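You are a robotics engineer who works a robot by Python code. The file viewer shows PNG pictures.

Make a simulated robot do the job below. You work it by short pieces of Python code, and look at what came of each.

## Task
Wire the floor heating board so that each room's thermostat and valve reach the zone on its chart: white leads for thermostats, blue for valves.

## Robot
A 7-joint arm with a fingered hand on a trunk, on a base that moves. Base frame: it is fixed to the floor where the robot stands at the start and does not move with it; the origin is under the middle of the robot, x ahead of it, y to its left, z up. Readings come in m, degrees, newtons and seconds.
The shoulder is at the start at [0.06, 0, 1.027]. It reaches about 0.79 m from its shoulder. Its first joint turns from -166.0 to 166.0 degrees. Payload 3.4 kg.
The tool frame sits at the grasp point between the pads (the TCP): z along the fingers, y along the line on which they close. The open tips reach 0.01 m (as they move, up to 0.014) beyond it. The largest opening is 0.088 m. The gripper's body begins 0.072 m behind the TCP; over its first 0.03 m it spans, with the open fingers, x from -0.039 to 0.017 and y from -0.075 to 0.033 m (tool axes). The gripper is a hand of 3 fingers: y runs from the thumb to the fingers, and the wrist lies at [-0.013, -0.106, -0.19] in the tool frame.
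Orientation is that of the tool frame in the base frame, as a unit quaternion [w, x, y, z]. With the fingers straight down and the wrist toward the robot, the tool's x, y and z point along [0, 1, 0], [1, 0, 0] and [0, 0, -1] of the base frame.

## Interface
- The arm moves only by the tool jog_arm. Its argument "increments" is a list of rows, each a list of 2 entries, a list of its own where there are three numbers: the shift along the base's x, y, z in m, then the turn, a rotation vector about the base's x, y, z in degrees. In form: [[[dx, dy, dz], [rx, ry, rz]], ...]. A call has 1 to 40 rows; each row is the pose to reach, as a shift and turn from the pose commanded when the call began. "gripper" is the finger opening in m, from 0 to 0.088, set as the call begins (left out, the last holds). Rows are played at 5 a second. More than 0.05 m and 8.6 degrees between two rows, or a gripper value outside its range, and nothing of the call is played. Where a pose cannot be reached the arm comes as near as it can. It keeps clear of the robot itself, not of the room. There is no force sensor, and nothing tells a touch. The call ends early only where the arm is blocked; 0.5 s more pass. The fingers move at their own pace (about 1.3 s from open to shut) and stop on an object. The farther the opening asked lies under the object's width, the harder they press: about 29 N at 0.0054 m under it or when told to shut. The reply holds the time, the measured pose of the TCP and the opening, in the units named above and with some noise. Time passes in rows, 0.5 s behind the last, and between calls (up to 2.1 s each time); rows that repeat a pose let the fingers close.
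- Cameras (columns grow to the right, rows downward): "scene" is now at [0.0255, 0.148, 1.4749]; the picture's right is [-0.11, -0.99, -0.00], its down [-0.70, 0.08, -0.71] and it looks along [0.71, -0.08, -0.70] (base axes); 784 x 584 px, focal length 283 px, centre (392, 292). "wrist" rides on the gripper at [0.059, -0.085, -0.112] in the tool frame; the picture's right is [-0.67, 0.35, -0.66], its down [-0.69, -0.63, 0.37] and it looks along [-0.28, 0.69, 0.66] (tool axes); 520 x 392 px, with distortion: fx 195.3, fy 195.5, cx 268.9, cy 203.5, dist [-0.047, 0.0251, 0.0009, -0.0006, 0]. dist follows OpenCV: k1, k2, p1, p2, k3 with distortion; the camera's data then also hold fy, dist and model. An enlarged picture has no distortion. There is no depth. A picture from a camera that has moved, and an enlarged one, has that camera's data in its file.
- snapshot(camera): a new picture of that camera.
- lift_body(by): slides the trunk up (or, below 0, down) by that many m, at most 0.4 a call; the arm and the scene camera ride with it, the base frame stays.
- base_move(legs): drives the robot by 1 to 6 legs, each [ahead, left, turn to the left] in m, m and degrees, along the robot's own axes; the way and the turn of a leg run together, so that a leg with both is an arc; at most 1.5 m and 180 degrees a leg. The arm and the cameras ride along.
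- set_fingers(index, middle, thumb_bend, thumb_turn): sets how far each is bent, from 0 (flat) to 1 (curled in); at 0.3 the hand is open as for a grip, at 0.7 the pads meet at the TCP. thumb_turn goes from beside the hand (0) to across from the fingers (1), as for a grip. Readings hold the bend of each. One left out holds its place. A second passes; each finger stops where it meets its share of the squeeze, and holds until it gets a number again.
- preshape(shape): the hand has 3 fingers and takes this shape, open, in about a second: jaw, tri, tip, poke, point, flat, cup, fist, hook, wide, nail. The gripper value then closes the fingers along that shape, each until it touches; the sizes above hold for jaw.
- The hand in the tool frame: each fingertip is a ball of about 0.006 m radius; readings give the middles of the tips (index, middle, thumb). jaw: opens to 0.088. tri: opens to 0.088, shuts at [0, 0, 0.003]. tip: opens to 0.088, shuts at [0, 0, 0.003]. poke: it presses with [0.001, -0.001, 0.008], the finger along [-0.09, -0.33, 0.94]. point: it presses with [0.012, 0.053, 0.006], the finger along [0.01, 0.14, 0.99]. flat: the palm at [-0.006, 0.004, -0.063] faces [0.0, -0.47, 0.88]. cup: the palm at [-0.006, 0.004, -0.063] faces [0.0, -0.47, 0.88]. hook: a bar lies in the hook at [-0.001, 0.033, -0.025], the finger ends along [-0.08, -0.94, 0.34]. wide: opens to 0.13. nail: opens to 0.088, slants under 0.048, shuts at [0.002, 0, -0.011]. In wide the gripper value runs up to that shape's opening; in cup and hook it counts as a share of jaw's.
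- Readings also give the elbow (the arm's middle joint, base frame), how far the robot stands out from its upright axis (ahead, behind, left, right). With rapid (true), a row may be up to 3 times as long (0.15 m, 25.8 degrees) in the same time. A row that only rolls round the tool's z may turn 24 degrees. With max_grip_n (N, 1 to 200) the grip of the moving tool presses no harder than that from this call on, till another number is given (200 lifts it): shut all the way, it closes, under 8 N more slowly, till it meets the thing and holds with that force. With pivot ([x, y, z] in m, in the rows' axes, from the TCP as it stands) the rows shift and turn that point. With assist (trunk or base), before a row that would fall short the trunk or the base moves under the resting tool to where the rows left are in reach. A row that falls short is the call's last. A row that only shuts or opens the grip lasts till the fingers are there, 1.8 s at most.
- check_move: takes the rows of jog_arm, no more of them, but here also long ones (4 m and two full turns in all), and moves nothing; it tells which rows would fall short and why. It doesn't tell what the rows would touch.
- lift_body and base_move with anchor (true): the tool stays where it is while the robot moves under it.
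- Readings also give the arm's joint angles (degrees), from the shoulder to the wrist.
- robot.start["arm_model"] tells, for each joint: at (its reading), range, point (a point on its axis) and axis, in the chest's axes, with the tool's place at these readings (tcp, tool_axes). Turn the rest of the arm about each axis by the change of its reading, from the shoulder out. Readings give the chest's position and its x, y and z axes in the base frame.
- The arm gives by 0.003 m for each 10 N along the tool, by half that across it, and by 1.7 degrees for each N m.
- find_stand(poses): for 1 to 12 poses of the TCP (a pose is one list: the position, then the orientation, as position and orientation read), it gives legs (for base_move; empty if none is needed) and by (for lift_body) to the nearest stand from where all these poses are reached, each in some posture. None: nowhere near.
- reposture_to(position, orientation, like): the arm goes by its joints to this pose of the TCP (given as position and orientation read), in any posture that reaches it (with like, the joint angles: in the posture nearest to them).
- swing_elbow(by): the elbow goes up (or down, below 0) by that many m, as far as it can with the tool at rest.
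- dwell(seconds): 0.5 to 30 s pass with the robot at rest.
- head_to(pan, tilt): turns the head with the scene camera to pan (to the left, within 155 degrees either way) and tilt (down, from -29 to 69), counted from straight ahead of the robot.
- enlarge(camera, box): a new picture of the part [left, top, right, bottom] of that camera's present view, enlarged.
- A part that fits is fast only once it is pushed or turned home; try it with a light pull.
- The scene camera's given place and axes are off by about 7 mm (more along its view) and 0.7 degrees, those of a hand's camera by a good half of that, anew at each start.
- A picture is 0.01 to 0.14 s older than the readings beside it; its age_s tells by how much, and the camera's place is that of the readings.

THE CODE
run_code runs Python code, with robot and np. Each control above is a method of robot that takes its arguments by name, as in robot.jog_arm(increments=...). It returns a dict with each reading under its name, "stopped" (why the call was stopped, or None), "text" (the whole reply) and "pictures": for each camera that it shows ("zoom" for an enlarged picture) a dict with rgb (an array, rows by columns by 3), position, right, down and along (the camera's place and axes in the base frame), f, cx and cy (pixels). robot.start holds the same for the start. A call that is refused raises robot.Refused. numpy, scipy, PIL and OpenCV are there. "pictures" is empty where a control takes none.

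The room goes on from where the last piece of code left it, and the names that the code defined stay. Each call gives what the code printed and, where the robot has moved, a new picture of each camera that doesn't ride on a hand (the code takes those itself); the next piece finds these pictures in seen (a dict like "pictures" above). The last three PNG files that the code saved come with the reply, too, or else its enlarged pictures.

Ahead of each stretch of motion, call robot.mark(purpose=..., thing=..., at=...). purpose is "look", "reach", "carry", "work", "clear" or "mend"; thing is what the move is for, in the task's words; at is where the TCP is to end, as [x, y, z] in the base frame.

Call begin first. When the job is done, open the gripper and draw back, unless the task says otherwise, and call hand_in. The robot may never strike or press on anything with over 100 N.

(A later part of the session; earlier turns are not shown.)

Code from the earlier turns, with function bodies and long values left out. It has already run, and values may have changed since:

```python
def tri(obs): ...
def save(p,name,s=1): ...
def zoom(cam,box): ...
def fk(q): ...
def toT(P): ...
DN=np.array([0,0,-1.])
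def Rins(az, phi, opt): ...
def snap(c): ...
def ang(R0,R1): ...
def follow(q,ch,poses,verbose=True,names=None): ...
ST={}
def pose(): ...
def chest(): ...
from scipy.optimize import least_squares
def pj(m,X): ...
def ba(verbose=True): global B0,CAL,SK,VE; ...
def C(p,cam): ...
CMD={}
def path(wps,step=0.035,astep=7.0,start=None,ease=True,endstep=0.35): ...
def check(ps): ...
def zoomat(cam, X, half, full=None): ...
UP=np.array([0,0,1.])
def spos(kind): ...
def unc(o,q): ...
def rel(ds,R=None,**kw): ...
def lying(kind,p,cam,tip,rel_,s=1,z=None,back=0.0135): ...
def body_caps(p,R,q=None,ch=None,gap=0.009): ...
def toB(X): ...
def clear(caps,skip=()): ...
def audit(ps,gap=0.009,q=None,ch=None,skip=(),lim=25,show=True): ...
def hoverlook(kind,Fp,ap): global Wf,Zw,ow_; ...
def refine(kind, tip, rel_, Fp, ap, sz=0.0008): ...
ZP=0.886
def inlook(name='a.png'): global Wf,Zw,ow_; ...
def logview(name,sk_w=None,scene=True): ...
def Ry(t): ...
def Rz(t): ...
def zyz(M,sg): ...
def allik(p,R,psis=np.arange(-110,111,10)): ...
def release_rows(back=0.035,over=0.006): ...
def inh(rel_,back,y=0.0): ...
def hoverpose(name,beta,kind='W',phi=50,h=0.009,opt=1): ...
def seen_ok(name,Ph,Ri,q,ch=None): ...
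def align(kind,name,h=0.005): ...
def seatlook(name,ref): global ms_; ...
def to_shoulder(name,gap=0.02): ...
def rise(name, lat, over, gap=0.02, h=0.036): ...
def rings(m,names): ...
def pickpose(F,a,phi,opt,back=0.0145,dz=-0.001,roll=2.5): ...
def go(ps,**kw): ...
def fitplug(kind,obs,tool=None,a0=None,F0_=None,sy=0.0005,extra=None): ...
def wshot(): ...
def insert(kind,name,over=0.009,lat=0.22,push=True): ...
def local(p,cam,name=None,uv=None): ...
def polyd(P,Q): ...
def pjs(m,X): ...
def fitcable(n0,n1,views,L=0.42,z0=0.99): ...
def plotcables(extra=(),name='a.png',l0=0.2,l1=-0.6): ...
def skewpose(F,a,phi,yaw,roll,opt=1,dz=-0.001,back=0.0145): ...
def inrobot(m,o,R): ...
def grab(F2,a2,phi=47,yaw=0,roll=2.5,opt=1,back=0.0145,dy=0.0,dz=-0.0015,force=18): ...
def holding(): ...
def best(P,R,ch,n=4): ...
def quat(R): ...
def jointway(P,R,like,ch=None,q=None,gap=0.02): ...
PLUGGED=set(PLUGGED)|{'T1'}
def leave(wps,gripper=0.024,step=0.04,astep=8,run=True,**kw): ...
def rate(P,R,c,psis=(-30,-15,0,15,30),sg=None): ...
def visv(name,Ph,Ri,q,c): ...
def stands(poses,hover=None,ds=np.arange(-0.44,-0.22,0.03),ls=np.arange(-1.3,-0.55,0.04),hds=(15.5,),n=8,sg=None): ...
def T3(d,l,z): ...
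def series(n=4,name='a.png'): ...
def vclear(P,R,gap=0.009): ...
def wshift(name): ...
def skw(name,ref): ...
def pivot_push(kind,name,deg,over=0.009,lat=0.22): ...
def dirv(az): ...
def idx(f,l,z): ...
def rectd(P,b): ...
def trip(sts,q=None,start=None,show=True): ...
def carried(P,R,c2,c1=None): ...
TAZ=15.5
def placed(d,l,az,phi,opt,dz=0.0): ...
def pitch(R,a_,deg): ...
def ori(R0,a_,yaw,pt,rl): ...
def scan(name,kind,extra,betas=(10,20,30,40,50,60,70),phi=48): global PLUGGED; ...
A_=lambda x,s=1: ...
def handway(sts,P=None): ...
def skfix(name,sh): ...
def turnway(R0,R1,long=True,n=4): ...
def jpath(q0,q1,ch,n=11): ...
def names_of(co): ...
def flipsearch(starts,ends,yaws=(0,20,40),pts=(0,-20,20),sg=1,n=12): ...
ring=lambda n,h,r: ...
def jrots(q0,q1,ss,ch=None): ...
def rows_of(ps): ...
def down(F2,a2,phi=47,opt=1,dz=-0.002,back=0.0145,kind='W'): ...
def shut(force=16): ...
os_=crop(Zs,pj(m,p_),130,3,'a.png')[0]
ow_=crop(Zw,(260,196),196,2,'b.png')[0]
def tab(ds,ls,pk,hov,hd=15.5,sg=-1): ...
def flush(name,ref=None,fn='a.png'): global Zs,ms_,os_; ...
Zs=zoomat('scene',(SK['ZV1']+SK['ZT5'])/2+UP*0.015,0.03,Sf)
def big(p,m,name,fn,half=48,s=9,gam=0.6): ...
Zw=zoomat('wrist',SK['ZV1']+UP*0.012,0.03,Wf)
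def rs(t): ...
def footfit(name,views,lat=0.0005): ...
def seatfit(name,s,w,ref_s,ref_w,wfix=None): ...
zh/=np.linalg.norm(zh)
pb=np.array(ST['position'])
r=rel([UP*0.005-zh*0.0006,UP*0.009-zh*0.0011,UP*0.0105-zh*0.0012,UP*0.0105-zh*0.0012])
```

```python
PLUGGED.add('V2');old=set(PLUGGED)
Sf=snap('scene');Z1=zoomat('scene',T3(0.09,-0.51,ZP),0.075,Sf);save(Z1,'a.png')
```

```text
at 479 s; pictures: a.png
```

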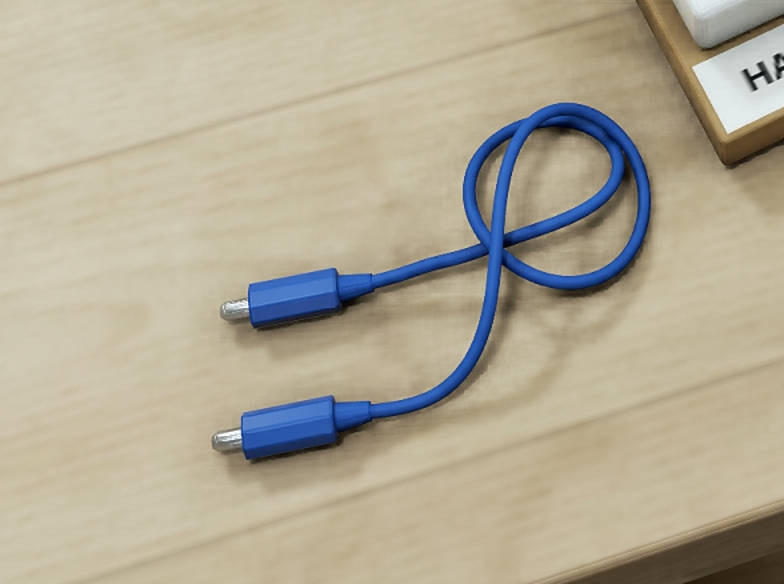

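```python
Fp,ap,az=lying('B',Z1,'scene',(223,441),(371,411));ch=chest();qn=np.array(ST['joint angles'])
for phi in (47,50,52,54):
    P_,R_=pickpose(Fp,ap,phi,1,dz=-0.0005,back=0.015);c=clear(body_caps(P_,R_,gap=0.022));cp=[a_ for a_,b_,r_1,n in body_caps(P_,R_) if n=='cam'][0]
    print(phi,{k:v for k,v in c.items() if v[0]<30},np.round(toB(cp)[0],4),[(sg,round(rate(P_+UP*0.03,R_,ch,sg=sg)[0]),np.round(rate(P_+UP*0.03,R_,ch,sg=sg)[1]).tolist()) for sg in(1,-1)])
```

```text
len 0.0421 (model 0.0425) az 99.7 face [0.4042 0.1051 0.886 ] table [ 0.0611 -0.4631]
47 {'board': (16.2, 'cam'), 'therm': (-10.0, 'cam'), 'table': (-0.7, 'tip'), 'plugT1': (13.3, 'cam')} [-0.1268  0.0755  0.9322] [(1, 25, [-34.0, 36.0, -26.0, 115.0, 57.0, 85.0, 145.0]), (-1, 30, [-11.0, 33.0, 0.0, 115.0, -134.0, -76.0, -28.0])]
50 {'board': (23.0, 'cam'), 'therm': (-3.2, 'cam'), 'table': (-0.7, 'tip'), 'plugT1': (14.1, 'cam')} [-0.1258  0.0782  0.939 ] [(1, 21, [-36.0, 36.0, -26.0, 115.0, 56.0, 84.0, 148.0]), (-1, 29, [-12.0, 32.0, 0.0, 115.0, -135.0, -76.0, -24.0])]
52 {'board': (27.4, 'cam'), 'therm': (1.2, 'cam'), 'table': (-0.7, 'tip'), 'plugT1': (14.8, 'cam')} [-0.125   0.0801  0.9434] [(1, 19, [-37.0, 35.0, -27.0, 114.0, 55.0, 84.0, 151.0]), (-1, 29, [-37.0, 35.0, -27.0, 114.0, -125.0, -84.0, -29.0])]
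54 {'therm': (5.6, 'cam'), 'table': (-0.7, 'tip'), 'plugT1': (15.6, 'cam')} [-0.1242  0.0822  0.9478] [(1, 17, [-55.0, 43.0, -47.0, 114.0, 63.0, 93.0, 147.0]), (-1, 29, [-38.0, 35.0, -27.0, 114.0, -126.0, -83.0, -27.0])]
at 479 s; pictures: none, as the robot has not moved
```

```python
Pp,Rp=pickpose(Fp,ap,54,1,back=0.015);m_,qe=rate(Pp+UP*0.035,Rp,ch,sg=1,psis=(-15,0));print(m_,np.round(qe))
def leave2(wps,over=0.008,step=0.04,astep=8.3,endstep=0.3,upz=0.04):
    pre,bk=release_rows(over=over);pre=pre if over>0 else pre[1:]
    return pre+path([bk,(bk[0]+UP*upz,bk[1])]+wps,step=step,astep=astep,start=pre[-1],endstep=endstep)
Rw=jrots(qn,qe,(0.2,0.42,0.64,0.85))
Pw=[T3(0.18,-0.95,1.07),T3(0.17,-0.81,1.08),T3(0.14,-0.66,1.06),T3(0.09,-0.53,0.995)]
ps=leave2(list(zip(Pw,Rw))+[(Pp+UP*0.035,Rp)],over=-0.002);Q=audit(ps+[(Pp,Rp)],gap=0.022,skip=('V2',),lim=30);print(np.round(Q[::5]));print(check(ps+[(Pp,Rp)]))
```

```text
16.2740153135357 [-38.  34. -27. 114.  53.  84. 153.]
rows 31 end q [-14.  37.  -1. 113.  44.  72. 158.] err 0.0000 margin 10 max dq 12 min|q6| 61 {'therm': (5.1, 'cam', 30), 'valves': (10.2, 'tip', 0), 'table': (-1.2, 'tip', 30), 'plugT1': (15.6, 'cam', 30)}
[[ 53.  50.  -6.  84.  83.  61. -61.]
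 [ 56.  44.  -6.  77.  71.  69. -40.]
 [ 54.  35.  -5.  84.  56.  83.   1.]
 [ 44.  21.   1. 103.  45.  84.  44.]
 [ 32.  12.   9. 117.  41.  82.  91.]
 [ 12.  18.  16. 121.  39.  74. 139.]
 [-14.  37.  -1. 113.  44.  72. 158.]]
every row is in reach
fingertips at the last pose, as now bent (base frame): [[0.398, 0.088, 0.884], [0.414, 0.065, 0.931], [0.417, 0.093, 0.886]]
at 479 s; pictures: scene
```

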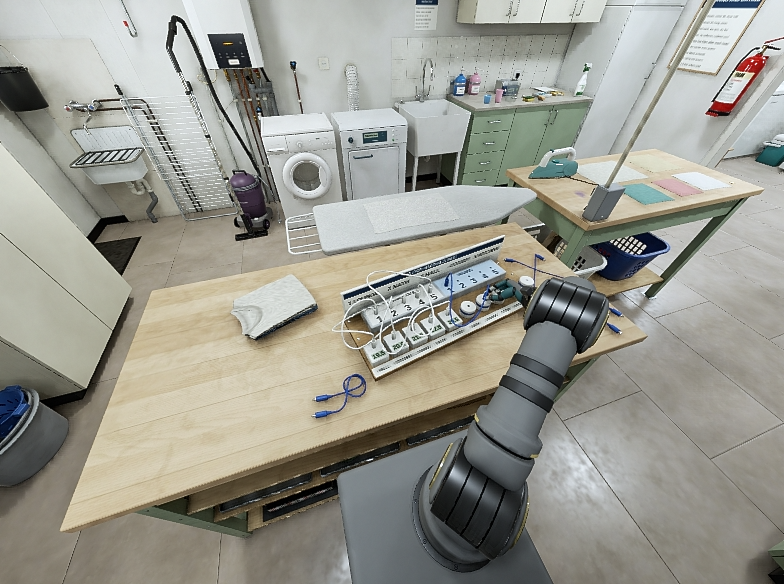

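```python
def leave2(wps,over=0.008,step=0.04,astep=8.3,endstep=0.3,upz=0.04):
    pre,bk=release_rows(over=over)
    return pre+path([bk,(bk[0]+UP*upz,bk[1])]+wps,step=step,astep=astep,start=pre[-1],endstep=endstep)
ps=leave2(list(zip(Pw,Rw))+[(Pp+UP*0.035,Rp)],over=-0.002)
robot.mark(purpose='reach',thing='blue lead for the BATH valve',at=[float(x) for x in Pp])
go(ps,gripper=0.022);hoverlook('B',Fp,ap);save(zoomat('scene',SK['V1']+UP*0.02,0.13),'b.png');flush('V2','V3','c.png')
```

```text
t 485.8 rows 31 stop None pos [0.4076 0.0888 0.9206] err mm [ 0.5 -0.1 -2. ] deg 0.3 gap 0.0205 q [-13.0, 31.3, 1.0, 113.5, 42.1, 75.0, 161.4]
scene socket shift mm [-0.7859 -0.1943]
at 486 s; pictures: scene, a.png, b.png, c.png
```

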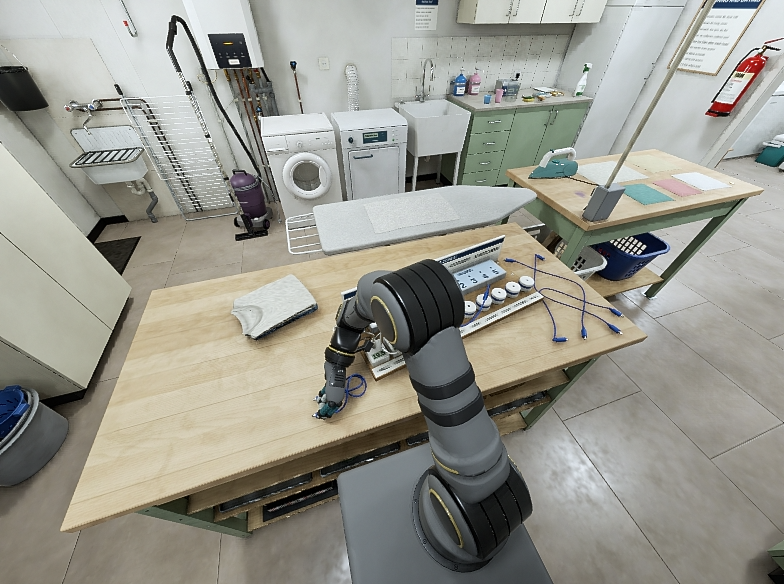

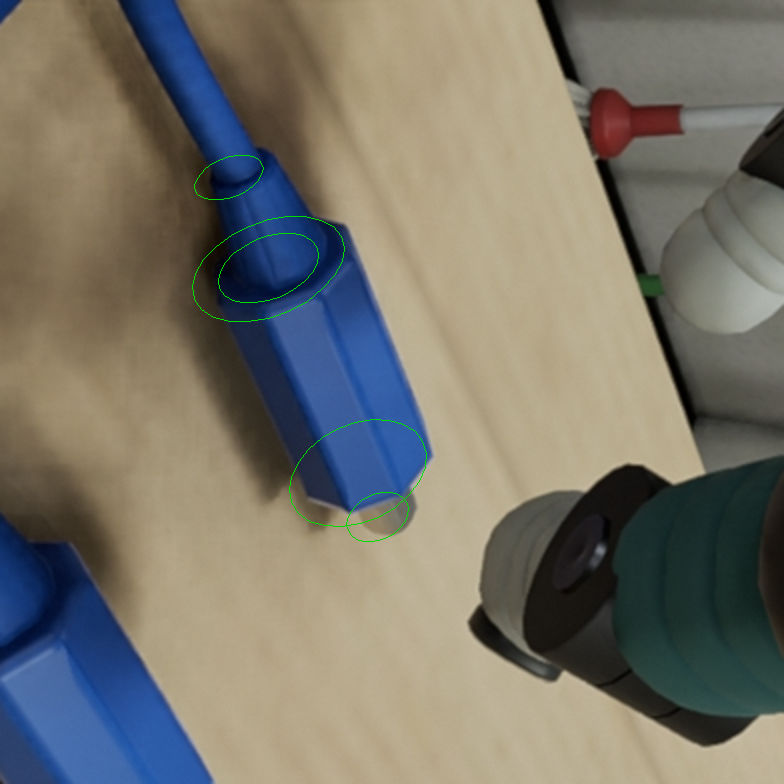

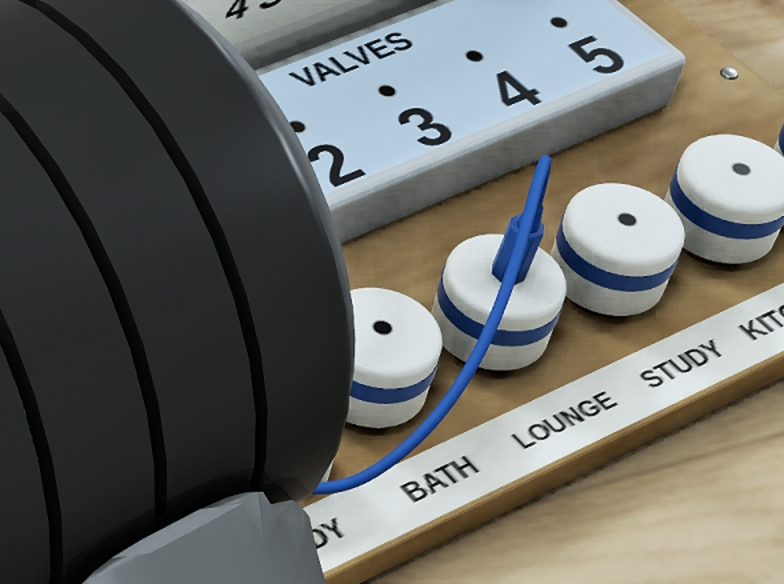

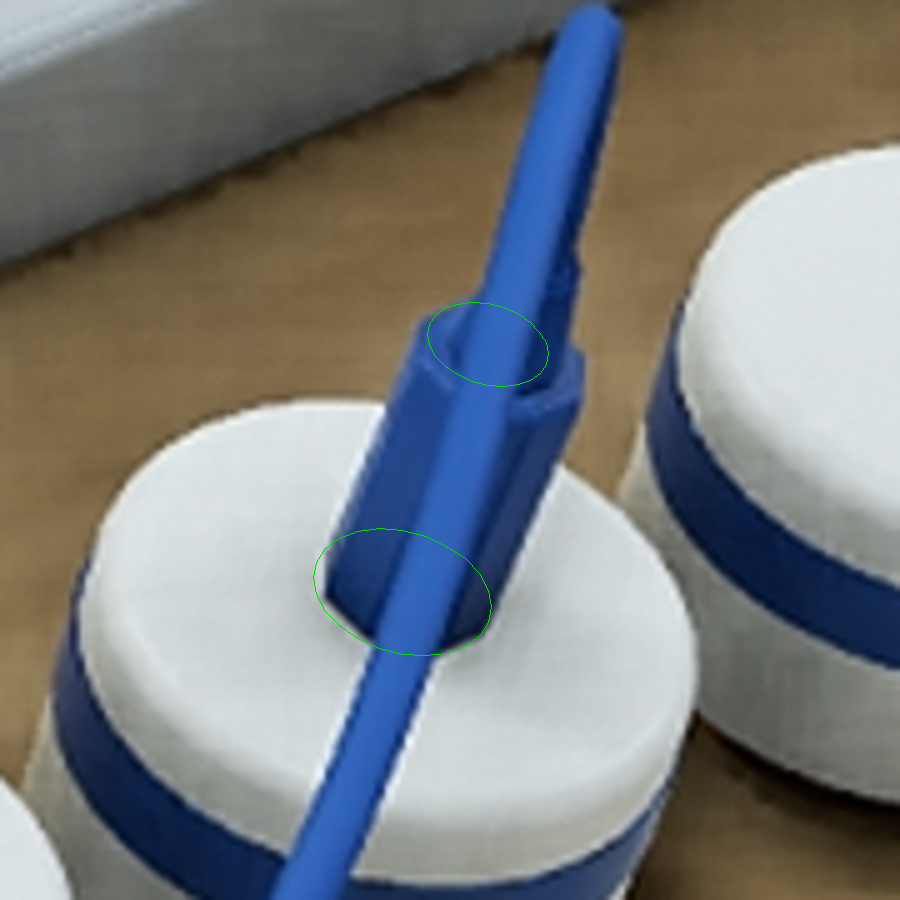

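```python
F2,a2=refine('B',(388,507),(243,170),Fp,ap)
grab(F2,a2,phi=54,dz=-0.002,force=14,back=0.015);holding()
r=rel([UP*0.005,UP*0.014,UP*0.022]);print(holding());inlook('b.png')
```

```text
shift mm [-1.4294  0.0049  0.3564] daz 0.1 res [ 0.2  0.3 -0.4 -0.2 -1.2  0.   0.4  0.1]
t 487.2 rows 4 stop None pos [0.4067 0.087  0.8893] err mm [ 1.  -1.9  2.3] deg 0.6 gap 0.0207 q [-12.6, 36.4, 1.0, 113.2, 43.1, 71.2, 158.0]
t 488.7 rows 3 stop None pos [0.4062 0.0867 0.8895] err mm [ 0.5 -2.2  2.5] deg 0.4 gap 0.0051 q [-12.6, 36.6, 1.1, 113.0, 43.2, 71.5, 158.1]
[[-0.0009, 0.0103, 0.0045], [-0.0073, -0.0029, -0.0441], [-0.0016, -0.0101, 0.0015]]
tips apart 0.0204 [-0.0009  0.0103  0.0045] [-0.0016 -0.0101  0.0015]
t 489.8 rows 3 stop None pos [0.4069 0.0873 0.9091] err mm [ 1.2 -1.6  0.1] deg 0.5 gap 0.0062 q [-12.9, 32.8, 0.9, 113.9, 42.7, 73.4, 160.1]
tips apart 0.0202 [0.0011 0.0085 0.0038] [-0.0019 -0.0117  0.0012]
True
at 490 s; pictures: scene, a.png, b.png
```

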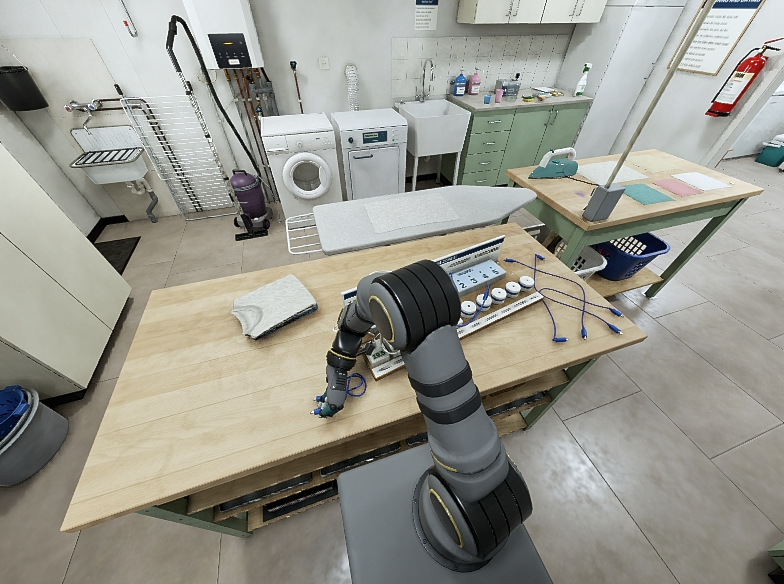

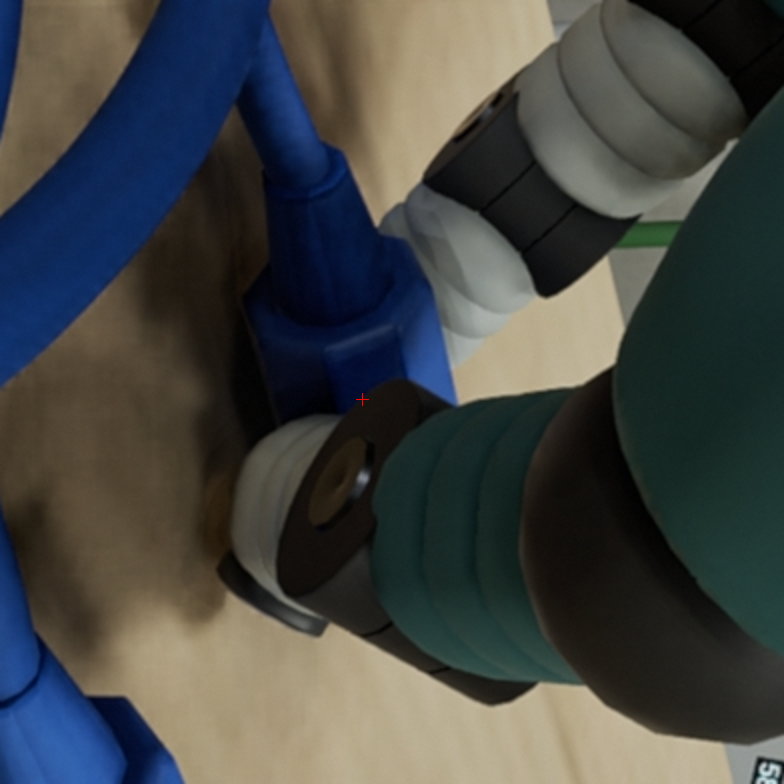

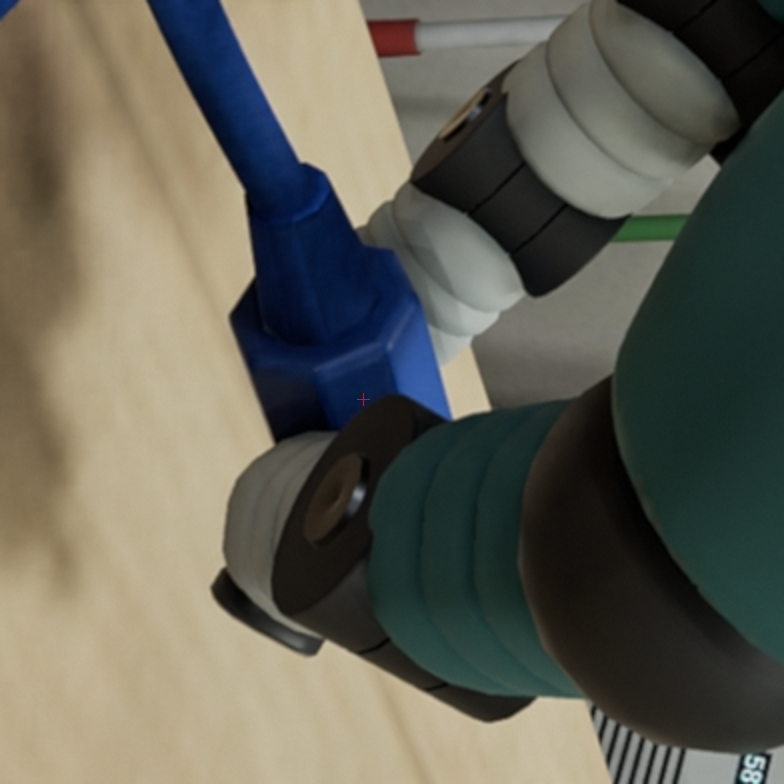

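```python
inh((287,192),(320,310),y=-0.0015)
for phi in (56,60):
    print(phi);scan('ZV2','B',[],(0,10,50,60,65,70,75),phi);scan('V1','B',[],(10,20,30),phi)
for b in (60,65,70):
    Ph,Ri=hoverpose('ZV2',b,'B',58);m_,q_=rate(Ph,Ri,ch,sg=1);print(b,round(m_),None if q_ is None else np.round(q_))
```

```text
len 0.0104 phi 53.4 off 0.0003 behind back 0.0101
56
ZV2 0 {'valves': (12.9, 'palm'), 'plugZV1': (10.9, 'finger'), 'plugV2': (7.2, 'palm')}
ZV2 10 {'plugV2': (1.8, 'palm')}
ZV2 50 {'plugV2': (0.6, 'flange')}
ZV2 60 {}
ZV2 65 {}
ZV2 70 {}
ZV2 75 {'sign': (11.3, 'finger')}
V1 10 {'valves': (4.8, 'mid')}
V1 20 {'valves': (4.8, 'mid'), 'plugV2': (8.8, 'finger')}
V1 30 {'valves': (4.8, 'mid'), 'plugV2': (5.2, 'finger')}
60
ZV2 0 {'valves': (7.6, 'palm'), 'plugZV1': (11.2, 'finger'), 'plugV2': (5.8, 'palm')}
ZV2 10 {'valves': (10.2, 'palm'), 'plugV2': (0.0, 'palm')}
ZV2 50 {'plugV2': (-1.0, 'flange')}
ZV2 60 {}
ZV2 65 {}
ZV2 70 {}
ZV2 75 {'sign': (11.6, 'finger')}
V1 10 {'valves': (2.8, 'mid')}
V1 20 {'valves': (2.8, 'mid'), 'plugV2': (8.9, 'finger')}
V1 30 {'valves': (2.8, 'mid'), 'plugV2': (4.6, 'finger')}
60 43 [ 47.  71.   0.  45.  72.  67. -40.]
65 25 [ 47.  81.   0.  27.  68.  75. -33.]
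70 -99 None
at 490 s; pictures: none, as the robot has not moved
```

```python
qn=np.array(ST['joint angles']);R0=CMD['R'].copy();P0=CMD['p'].copy();Ph,Ri=hoverpose('ZV2',60,'B',56,h=0.011);m_,qe=rate(Ph,Ri,ch,sg=1)
def natural(P,q5,q6,q7,q3=0,ch=None):
    ch=ch or chest();T_=ch[1].T@(P-ch[0])
    f=least_squares(lambda x:fk(np.array([x[0],x[1],q3,x[2],q5,q6,q7],float))[0]-T_,[-np.degrees(np.arctan2(T_[1],T_[0]-0.06)),10,90])
    q=np.array([f.x[0],f.x[1],q3,f.x[2],q5,q6,q7],float);return ch[1]@fk(q)[1],q,f.cost
at=np.array([-np.sin(np.radians(54)),0,np.cos(np.radians(54))])
for P,q5,q6,q7 in ((T3(0.07,-0.49,1.0),40,76,150),(T3(0.09,-0.51,1.18),35,80,125),(T3(0.10,-0.54,1.34),30,80,100),(T3(0.10,-0.54,1.34),30,60,130),(T3(0.09,-0.8,1.34),30,80,70),(T3(0.08,-1.05,1.33),35,75,40),(T3(0.18,-1.03,1.18),50,70,0),(T3(0.29,-0.98,1.07),65,68,-30)):
    R_,q,c_=natural(P,q5,q6,q7);print(np.round(toT(P),2),P[2],np.round(q),'%.1e'%c_,'pin',np.round(Rz(np.radians(-TAZ))@R_@at,2),'down in tool',np.round(R_.T@DN,2))
```

```text
[ 0.07 -0.49] 1.0 [-11.  12.   0. 120.  40.  76. 150.] 1.4e-13 pin [-0.05  0.99  0.13] down in tool [0.67 0.26 0.7 ]
[ 0.09 -0.51] 1.18 [ -7. -17.   0. 116.  35.  80. 125.] 1.1e-17 pin [-0.48  0.88  0.05] down in tool [0.34 0.86 0.39]
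[ 0.1  -0.54] 1.34 [ -2. -27.   0.  99.  30.  80. 100.] 3.8e-16 pin [-0.56  0.7  -0.45] down in tool [-0.36  0.89  0.28]
[ 0.1  -0.54] 1.34 [ -8. -40.   0. 115.  30.  60. 130.] 1.4e-13 pin [-0.2   0.97 -0.15] down in tool [-0.19  0.98  0.  ]
[ 0.09 -0.8 ] 1.34 [ 48. -28.   0.  99.  30.  80.  70.] 4.9e-15 pin [-0.12  0.67 -0.73] down in tool [-0.6   0.68  0.43]
[ 0.08 -1.05] 1.33 [71.  8.  0. 68. 35. 75. 40.] 5.5e-17 pin [-0.08  0.43 -0.9 ] down in tool [-0.71  0.43  0.55]
[ 0.18 -1.03] 1.18 [62. 27.  0. 72. 50. 70.  0.] 1.5e-18 pin [-0.23  0.24 -0.95] down in tool [-0.76  0.33  0.57]
[ 0.29 -0.98] 1.07 [ 51.  50.   0.  60.  65.  68. -30.] 8.5e-14 pin [-0.06  0.05 -1.  ] down in tool [-0.82  0.08  0.57]
at 490 s; pictures: none, as the robot has not moved
```

```python
Rt=Rins(TAZ+98,54,1);Pt=T3(0.105,-0.55,1.33)
m_,qt=rate(Pt,Rt,ch,sg=1);print([(round(m),psi,np.round(q)) for m,psi,q in best(Pt,Rt,ch)])
Rw=turnway(R0,Rt,long=False,n=4);print(ang(R0,Rt),[np.round(Rz(np.radians(-TAZ))@R_[:,1],2) for R_ in Rw])
Rw=turnway(R0,Rt,long=True,n=4);print([np.round(Rz(np.radians(-TAZ))@R_[:,1],2) for R_ in Rw])
ql=follow(qn,ch,[(T3(0.07,-0.485,0.97),R0)],verbose=False)[-1][0]
qt=best(Pt,Rt,ch)[0][2];Rw=jrots(qn,qt,(0.1,0.35,0.62,0.85))
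Pw=[T3(0.07,-0.485,0.97),T3(0.085,-0.5,1.07),T3(0.10,-0.52,1.17),T3(0.105,-0.535,1.26)]
ps=path(list(zip(Pw,Rw))+[(Pt,Rt)],step=0.03,astep=7.5,endstep=0.25);Q=audit(ps);print(np.round(Q[::4]));print([np.round(R_.T@DN,2) for _,R_ in ps[::4]]);print(check(ps))
```

```text
[(39, np.int64(0), array([ 11., -25.,  -0., 108.,  58.,  73.,  -5.])), (39, np.int64(10), array([ -9., -26., -13., 108.,  49.,  67.,  -1.])), (39, np.int64(20), array([-27., -29., -24., 108.,  40.,  62.,   5.])), (39, np.int64(30), array([-41., -33., -32., 108.,  30.,  58.,  12.]))]
168.5911904138573 [array([-0.67,  0.56,  0.49]), array([-0.  ,  0.75,  0.66]), array([0.67, 0.58, 0.46]), array([ 0.99,  0.14, -0.  ])]
[array([-0.74, -0.44, -0.51]), array([-0.  , -0.65, -0.76]), array([ 0.74, -0.41, -0.54]), array([ 0.99,  0.14, -0.  ])]
rows 29 end q [-25. -29. -23. 108.  41.  63.   4.] err 0.0000 margin 14 max dq 7 min|q6| 63 {'plugT1': (21.9, 'cam', 0)}
[[-15.  30.  -2. 116.  44.  74. 156.]
 [-16.  13.  -8. 123.  45.  75. 133.]
 [-14.   0. -10. 128.  46.  73. 106.]
 [-13.  -9. -12. 128.  46.  71.  83.]
 [-14. -15. -16. 127.  48.  69.  57.]
 [-17. -22. -19. 122.  46.  66.  37.]
 [-21. -26. -22. 115.  44.  64.  17.]
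 [-25. -29. -23. 108.  41.  63.   4.]]
[array([0.62, 0.01, 0.78]), array([0.73, 0.4 , 0.56]), array([0.57, 0.76, 0.31]), array([0.19, 0.97, 0.16]), array([-0.27,  0.96,  0.1 ]), array([-0.66,  0.71,  0.24]), array([-0.84,  0.32,  0.43]), array([-0.81, -0.  ,  0.59])]
every row is in reach
fingertips at the last pose, as now bent (base frame): [[0.478, 0.039, 1.329], [0.487, -0.009, 1.354], [0.46, 0.028, 1.329]]
at 490 s; pictures: scene
```

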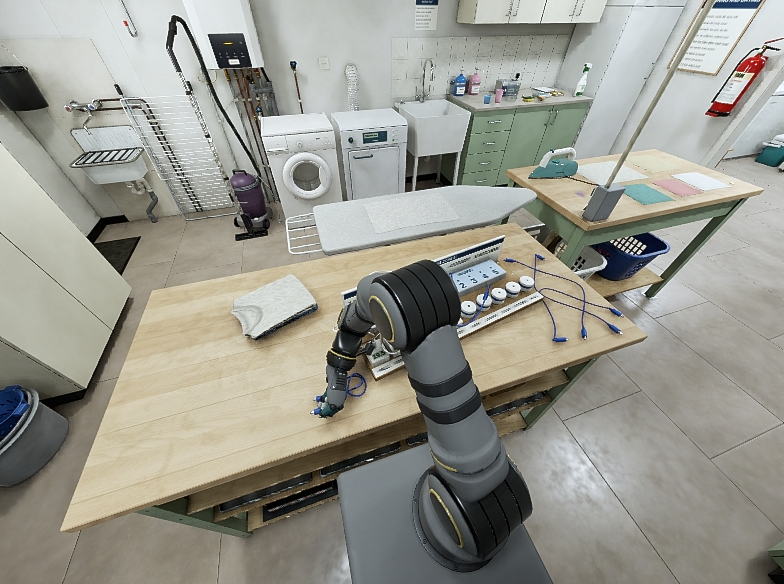

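```python
for hz in (125,140,155):
    Rt=Rins(TAZ+hz,54,1);Pt=T3(0.11,-0.55,1.32);b_=best(Pt,Rt,ch,n=40);qt=[q for m,psi,q in b_ if psi==0 and q[5]>0 and abs(q[2])<1][0];print(hz,np.round(qt))
    Rw=jrots(qn,qt,(0.1,0.35,0.62,0.85))
    ps=path(list(zip(Pw,Rw))+[(Pt,Rt)],step=0.03,astep=7.5,endstep=0.25)
    p2=path([(T3(0.085,-0.8,1.33),Rins(TAZ+hz-20,54,1)),(T3(0.075,-1.06,1.31),Rins(TAZ+90,54,1)),(T3(0.17,-1.04,1.18),Rins(TAZ+78,55,1)),(T3(0.29,-0.98,1.07),Ri),(Ph,Ri)],start=ps[-1])
    Q=audit(ps+p2,skip=('ZV2',));print(np.round(Q[::6]));print(check(ps+p2))
```

```text
125 [ 11.  -5.  -0.  92.  62.  94. -22.]
rows 61 end q [ 70.  83.  64.  47.   0.  53. -20.] err 0.0931 margin 0 max dq 26 min|q6| 53 {'sign': (23.0, 'finger', 60), 'plugT1': (20.4, 'cam', 0)}
[[-15.  30.  -2. 115.  44.  75. 156.]
 [-12.  11.  -7. 122.  46.  79. 116.]
 [ -6.   2.  -8. 122.  49.  82.  75.]
 [ -4.  -2. -10. 116.  54.  86.  37.]
 [ -6.  -5. -14. 105.  58.  90.   4.]
 [ -9.  -5. -19.  92.  60.  93. -22.]
 [  1.   1. -44.  84.  63. 113. -29.]
 [ 85.  47.  64.  31.  24. 115.  -8.]
 [ 81.  65.  83.  19.  -7. 108.  -7.]
 [ 82.  70.  74.  49.  -4.  70. -10.]
 [ 70.  83.  64.  47.   0.  53. -20.]]
would fall short: row 29, 30, 31, 32, 33, 34 (row 29: joint 6 at its end (1 is at the shoulder); short by 0.041 m and 2.0 degrees; another posture of the arm reaches the last pose; with assist the robot looks for a place from which the rows are in reach)
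fingertips at the last pose, as now bent (base frame): [[0.81, -0.298, 0.966], [0.796, -0.346, 0.989], [0.79, -0.3, 0.965]]
140 [  9.   6.   0.  80.  62. 106. -27.]
rows 62 end q [ 69.  82.  60.  47.   5.  53. -22.] err 0.0877 margin 0 max dq 21 min|q6| 53 {'sign': (23.0, 'finger', 61), 'plugT1': (19.7, 'cam', 0)}
[[-15.  30.  -2. 115.  44.  75. 156.]
 [-11.  14.  -7. 120.  45.  82. 116.]
 [ -3.   8.  -4. 118.  48.  87.  74.]
 [  4.   6.  -2. 110.  52.  93.  35.]
 [  8.   4.   2.  98.  57.  99.   2.]
 [ 14.   5.   6.  81.  61. 105. -25.]
 [ 49.   8.  17.  76.  60. 115. -31.]
 [ 79.  54.  88.  27.   5. 115.  -3.]
 [ 79.  62.  76.  12.  -1. 115.  -7.]
 [ 82.  68.  70.  44.   1.  77. -12.]
 [ 70.  80.  61.  48.   4.  54. -20.]]
would fall short: row 28, 29, 30, 31, 32, 33, 34 (row 28: joint 6 at its end (1 is at the shoulder); short by 0.031 m and 2.0 degrees; another posture of the arm reaches the last pose; with assist the robot looks for a place from which the rows are in reach)
fingertips at the last pose, as now bent (base frame): [[0.81, -0.298, 0.966], [0.796, -0.346, 0.989], [0.79, -0.3, 0.965]]
155 [  5.  17.   0.  66.  62. 117. -30.]
rows 63 end q [ 164.  118.  -76.    2. -133. -115.  172.] err 1.3479 margin 0 max dq 328 min|q6| 75 {'sign': (23.0, 'finger', 62), 'plugT1': (19.2, 'cam', 0)}
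[[ -15.   31.   -2.  115.   44.   75.  156.]
 [ -11.   17.   -6.  118.   45.   84.  115.]
 [   0.   13.   -1.  115.   47.   91.   74.]
 [  11.   12.    8.  105.   49.   98.   36.]
 [  22.   13.   21.   91.   51.  104.    4.]
 [  37.   19.   43.   70.   49.  109.  -20.]
 [  69.   26.   69.   66.   39.  114.  -23.]
 [  62.   56.   92.   10.   -1.  115.   -3.]
 [  80.   61.   79.   11.   -0.  115.   -6.]
 [  55.   78.   68.    2.   -5.  110.  -13.]
 [ 164.  118.  -73.    2. -130. -115.  172.]]
would fall short: row 26, 27, 28, 29, 30, 31, 32, 33, 34 (row 26: joint 6 at its end (1 is at the shoulder); short by 0.01 m and 0.0 degrees; another posture of the arm reaches the last pose; with assist the robot looks for a place from which the rows are in reach)
fingertips at the last pose, as now bent (base frame): [[0.81, -0.298, 0.966], [0.796, -0.346, 0.989], [0.79, -0.3, 0.965]]
at 490 s; pictures: scene
```

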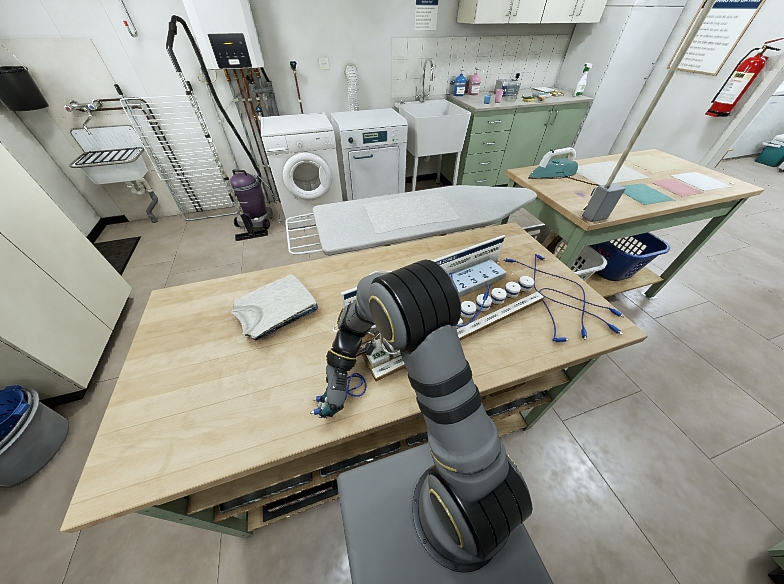

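```python
Rt=Rins(TAZ+125,54,1);Pt=T3(0.11,-0.55,1.32);b_=best(Pt,Rt,ch,n=40);qt=[q for m,psi,q in b_ if psi==0 and q[5]>0 and abs(q[2])<1][0]
Rw=jrots(qn,qt,(0.1,0.35,0.62,0.85))
ps=path(list(zip(Pw,Rw))+[(Pt,Rt)],step=0.03,astep=7.5,endstep=0.25)
for h1,h2,h3 in ((80,30,45),(85,40,50),(70,15,40)):
    p2=path([(T3(0.09,-0.8,1.33),Rins(TAZ+h1,54,1)),(T3(0.075,-1.06,1.31),Rins(TAZ+h2,54,1)),(T3(0.17,-1.04,1.18),Rins(TAZ+h3,55,1)),(T3(0.29,-0.98,1.07),Rins(TAZ+64,56,1)),(Ph,Ri)],start=ps[-1])
    Q=audit(ps+p2,skip=('ZV2',));print(np.round(Q[len(ps)::4]));print(check(ps+p2))
```

```text
rows 61 end q [ 41.  70. -13.  47.  83.  71. -42.] err 0.0000 margin 14 max dq 12 min|q6| 71 {'sign': (23.0, 'finger', 60), 'plugT1': (20.4, 'cam', 0)}
[[ -9.  -7. -21.  93.  59.  93. -21.]
 [ -4. -15. -37.  96.  53.  91. -18.]
 [ -3. -12. -58.  90.  52.  89. -16.]
 [ 22.  14. -68.  78.  76.  98. -20.]
 [ 31.  18. -57.  78.  77.  80. -16.]
 [ 35.  28. -42.  84.  84.  76. -32.]
 [ 37.  44. -26.  71.  87.  74. -38.]
 [ 40.  66. -15.  51.  84.  71. -42.]]
every row is in reach
fingertips at the last pose, as now bent (base frame): [[0.81, -0.298, 0.966], [0.796, -0.346, 0.989], [0.79, -0.3, 0.965]]
rows 61 end q [ 44.  69.  -7.  47.  77.  68. -41.] err 0.0000 margin 8 max dq 11 min|q6| 68 {'sign': (23.0, 'finger', 60), 'plugT1': (20.4, 'cam', 0)}
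[[ -9.  -7. -21.  93.  60.  93. -21.]
 [ -4. -13. -39.  94.  54.  95. -20.]
 [ -2.  -4. -62.  86.  59.  98. -22.]
 [ 36.  19. -54.  70.  79. 106. -22.]
 [ 47.  23. -41.  69.  77.  87. -18.]
 [ 46.  30. -29.  78.  79.  77. -32.]
 [ 43.  44. -16.  70.  80.  71. -38.]
 [ 44.  66.  -8.  50.  78.  69. -41.]]
every row is in reach
fingertips at the last pose, as now bent (base frame): [[0.81, -0.298, 0.966], [0.796, -0.346, 0.989], [0.79, -0.3, 0.965]]
rows 63 end q [ 40.  70. -17.  47.  86.  72. -42.] err 0.0000 margin 14 max dq 17 min|q6| 55 {'sign': (23.0, 'finger', 62), 'plugT1': (20.4, 'cam', 0)}
[[ -9.  -8. -21.  94.  59.  92. -21.]
 [ -4. -20. -33. 100.  51.  85. -14.]
 [  2. -23. -43.  99.  43.  76.  -7.]
 [  3. -14. -60.  92.  46.  71.  -6.]
 [  3.  -3. -71.  89.  51.  57.   0.]
 [ 19.  20. -61.  91.  82.  69. -24.]
 [ 30.  37. -41.  82.  91.  75. -37.]
 [ 36.  57. -24.  60.  90.  74. -41.]]
every row is in reach
fingertips at the last pose, as now bent (base frame): [[0.81, -0.298, 0.966], [0.796, -0.346, 0.989], [0.79, -0.3, 0.965]]
at 490 s; pictures: scene
```

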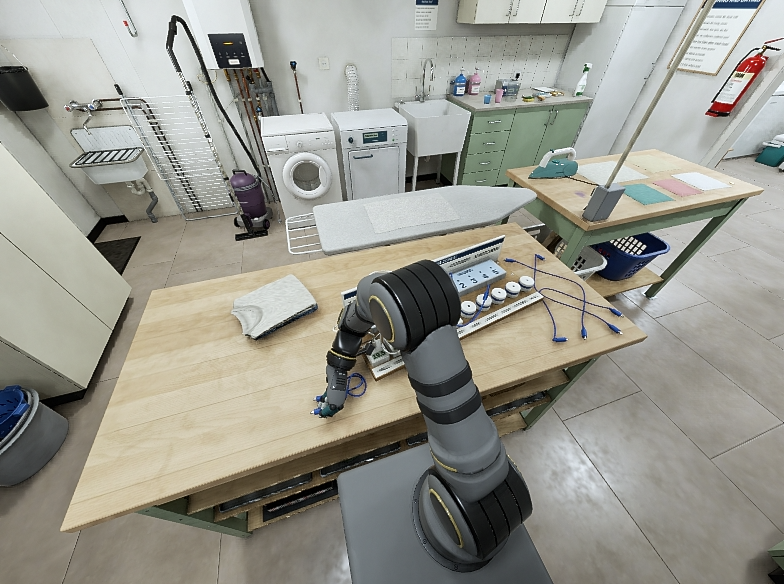

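```python
robot.mark(purpose='carry',thing='blue lead for the BATH valve to valve zone 2',at=[float(x) for x in Ph])
go(ps);print(holding());inlook('b.png');Sf=snap('scene');save(Sf,'a.png',2)
```

```text
t 496.8 rows 31 stop None pos [0.4749 0.0332 1.3221] err mm [ 0.3 -1.3  2.1] deg 0.6 gap 0.0053 q [5.9, -4.4, -5.0, 90.5, 61.3, 94.5, -21.3]
tips apart 0.0199 [-0.0004  0.0096  0.0041] [-0.0001 -0.0103  0.0033]
True
at 498 s; pictures: scene, b.png, a.png
```

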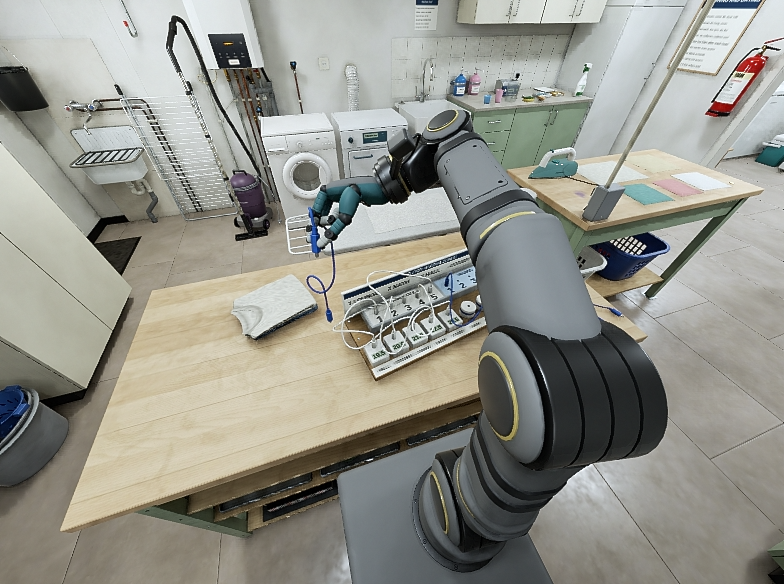

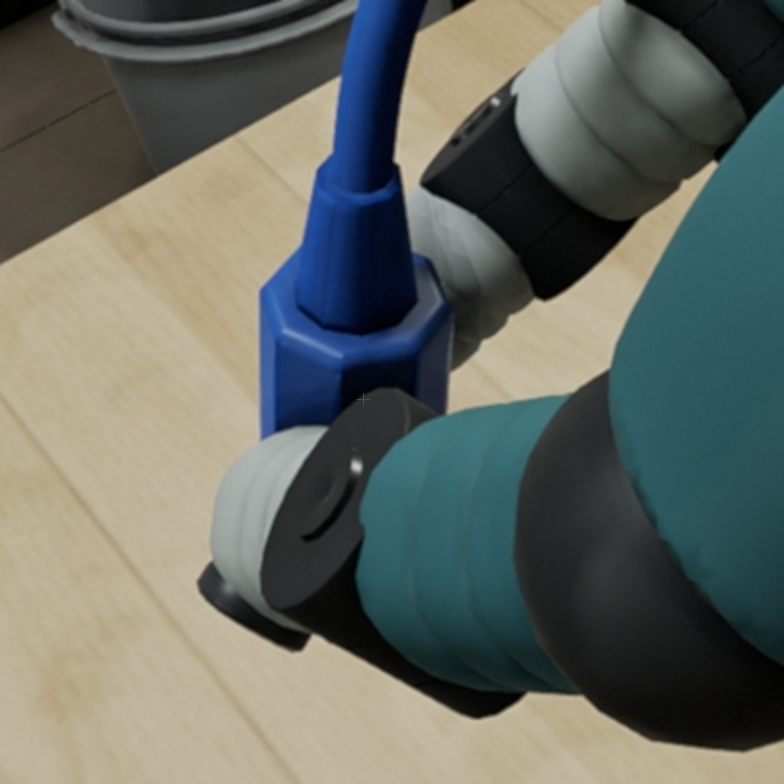

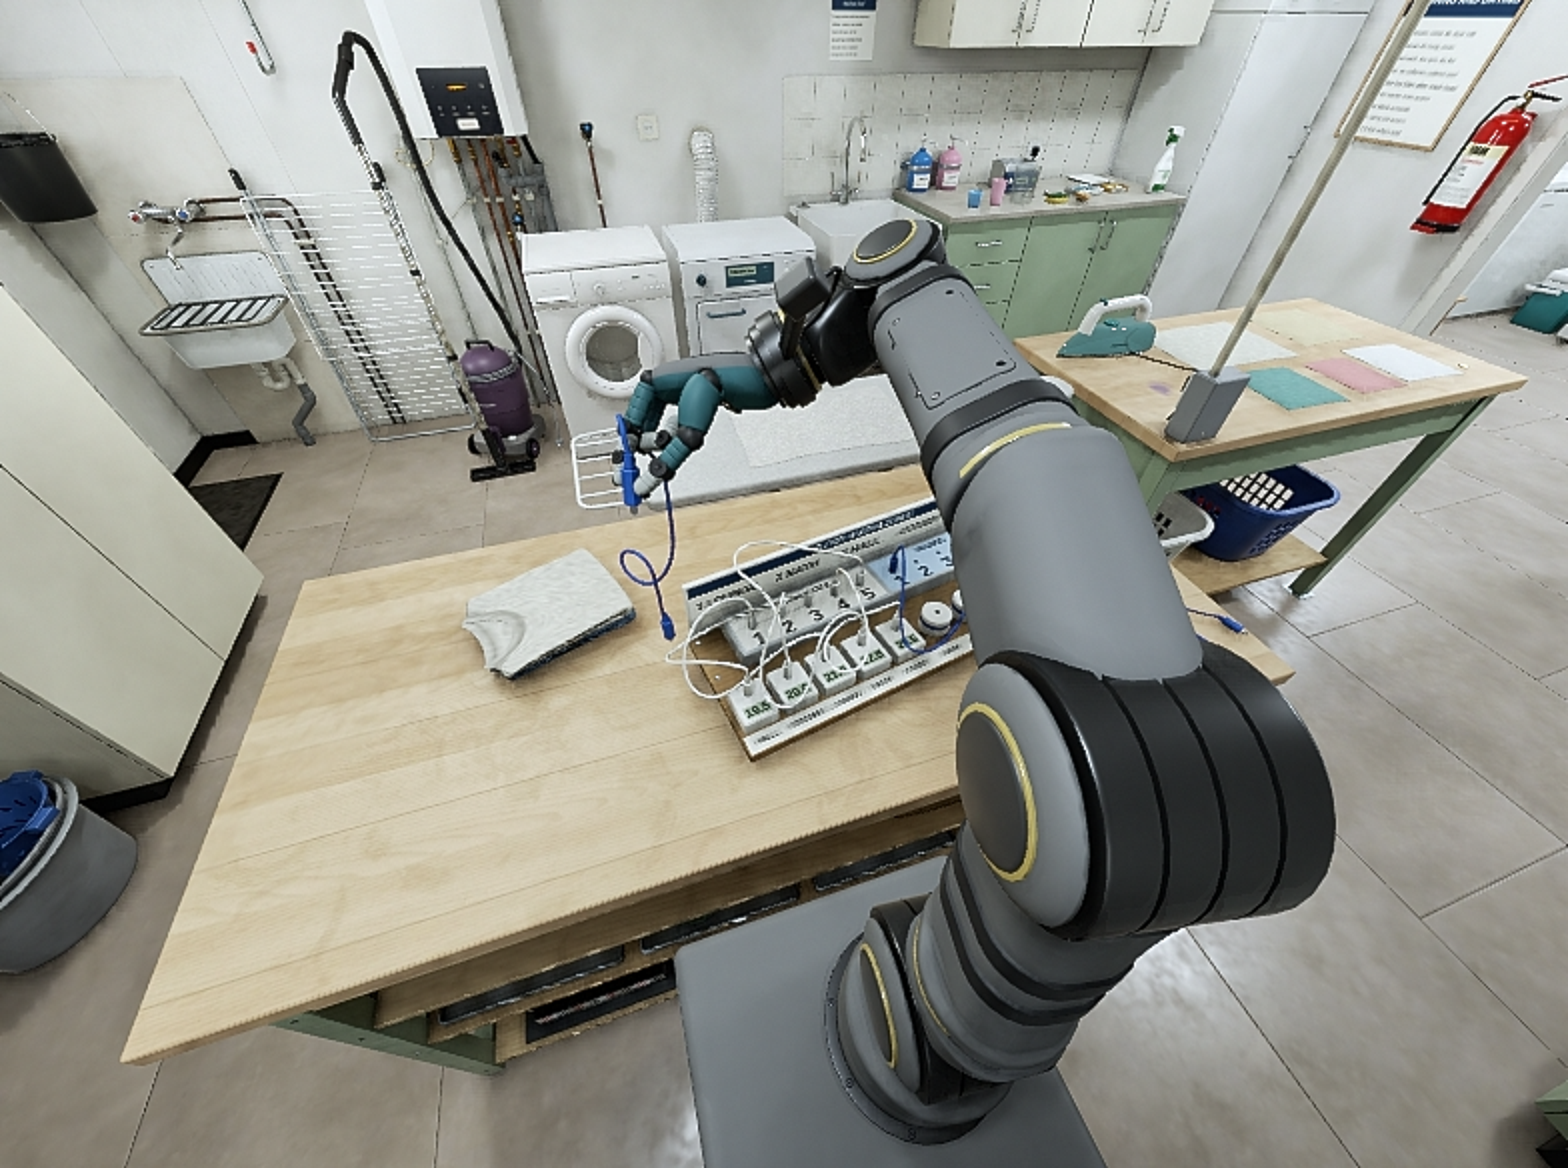

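```python
inh((358,178),(356,297),y=-0.0003)
Zs=zoom('scene',[265,195,405,335]);Wf=snap('wrist');print(Zs['rgb'].shape);save(Zs,'a.png',1.3);save(Wf,'b.png',2)
```

```text
len 0.0111 phi 41.0 off 0.0005 behind back 0.0107
(584, 784, 3)
at 501 s; pictures: a.png, b.png
```

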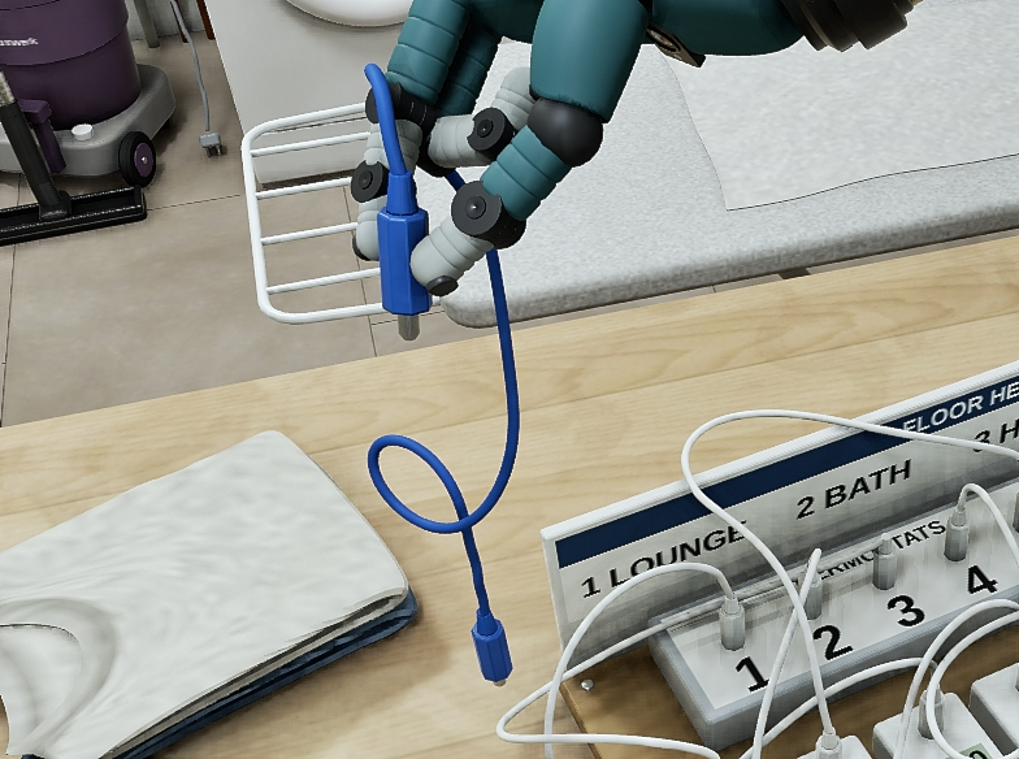

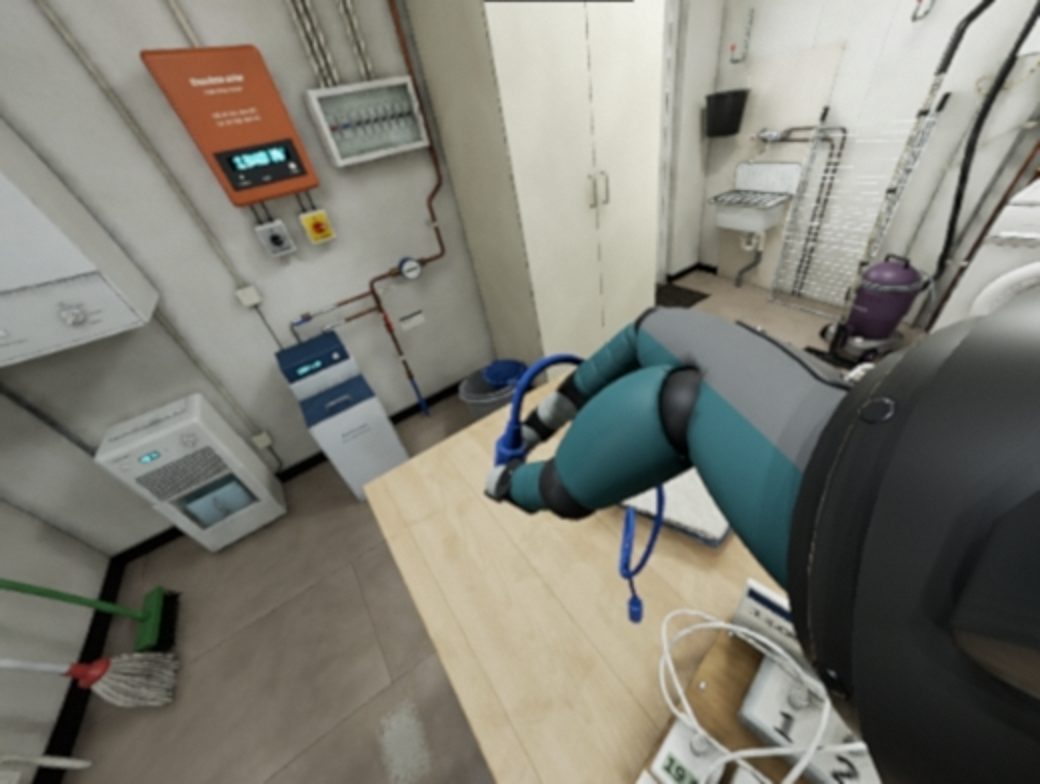

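```python
mS=C(Zs,'scene');mW=C(Wf,'wrist')
for nm,s_,w_ in (('plug',(492,650),(635,608)),('curl top',(395,440),(631,512)),('curl bottom',(445,528),(630,573))):
    X,e=tri([(mS,s_[0]/1.3,s_[1]/1.3),(mW,w_[0]/2,w_[1]/2)]);print(nm,np.round(toT(X),3),round(X[2],3),np.round(e,4))
print(toT(pose()[0]))
for b in (20,25):
    Ph,Ri=hoverpose('V1',b,'B',45,h=0.011);m_,q_=rate(Ph,Ri,ch,sg=1);print(b,m_,np.round(q_));seen_ok('V1',Ph,Ri,q_)
scan('V1','B',[],(10,20,25,30),43)
```

```text
plug [ 0.18  -0.548] 1.079 [0.0013 0.0013]
curl top [ 0.193 -0.53 ] 1.185 [0.0002 0.0002]
curl bottom [ 0.175 -0.545] 1.151 [0.0057 0.0057]
[ 0.1099 -0.5513]
20 24.240971926959304 [ 45.  22.   0. 123. 125.  28. -87.]
vis [(np.float64(11.0), 'finger'), (np.float64(4.4), 'finger'), (np.float64(1.4), 'cam')]
25 26.89932802398978 [ 46.  24.   0. 120. 114.  31. -81.]
vis [(np.float64(11.7), 'finger'), (np.float64(5.3), 'finger'), (np.float64(9.2), 'cam')]
V1 10 {'valves': (5.7, 'tip'), 'plugV2': (13.5, 'finger')}
V1 20 {'valves': (5.7, 'tip'), 'plugV2': (9.8, 'finger')}
V1 25 {'valves': (5.7, 'tip'), 'plugV2': (8.8, 'mid')}
V1 30 {'valves': (5.7, 'tip'), 'plugV2': (8.3, 'mid')}
at 501 s; pictures: none, as the robot has not moved
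```

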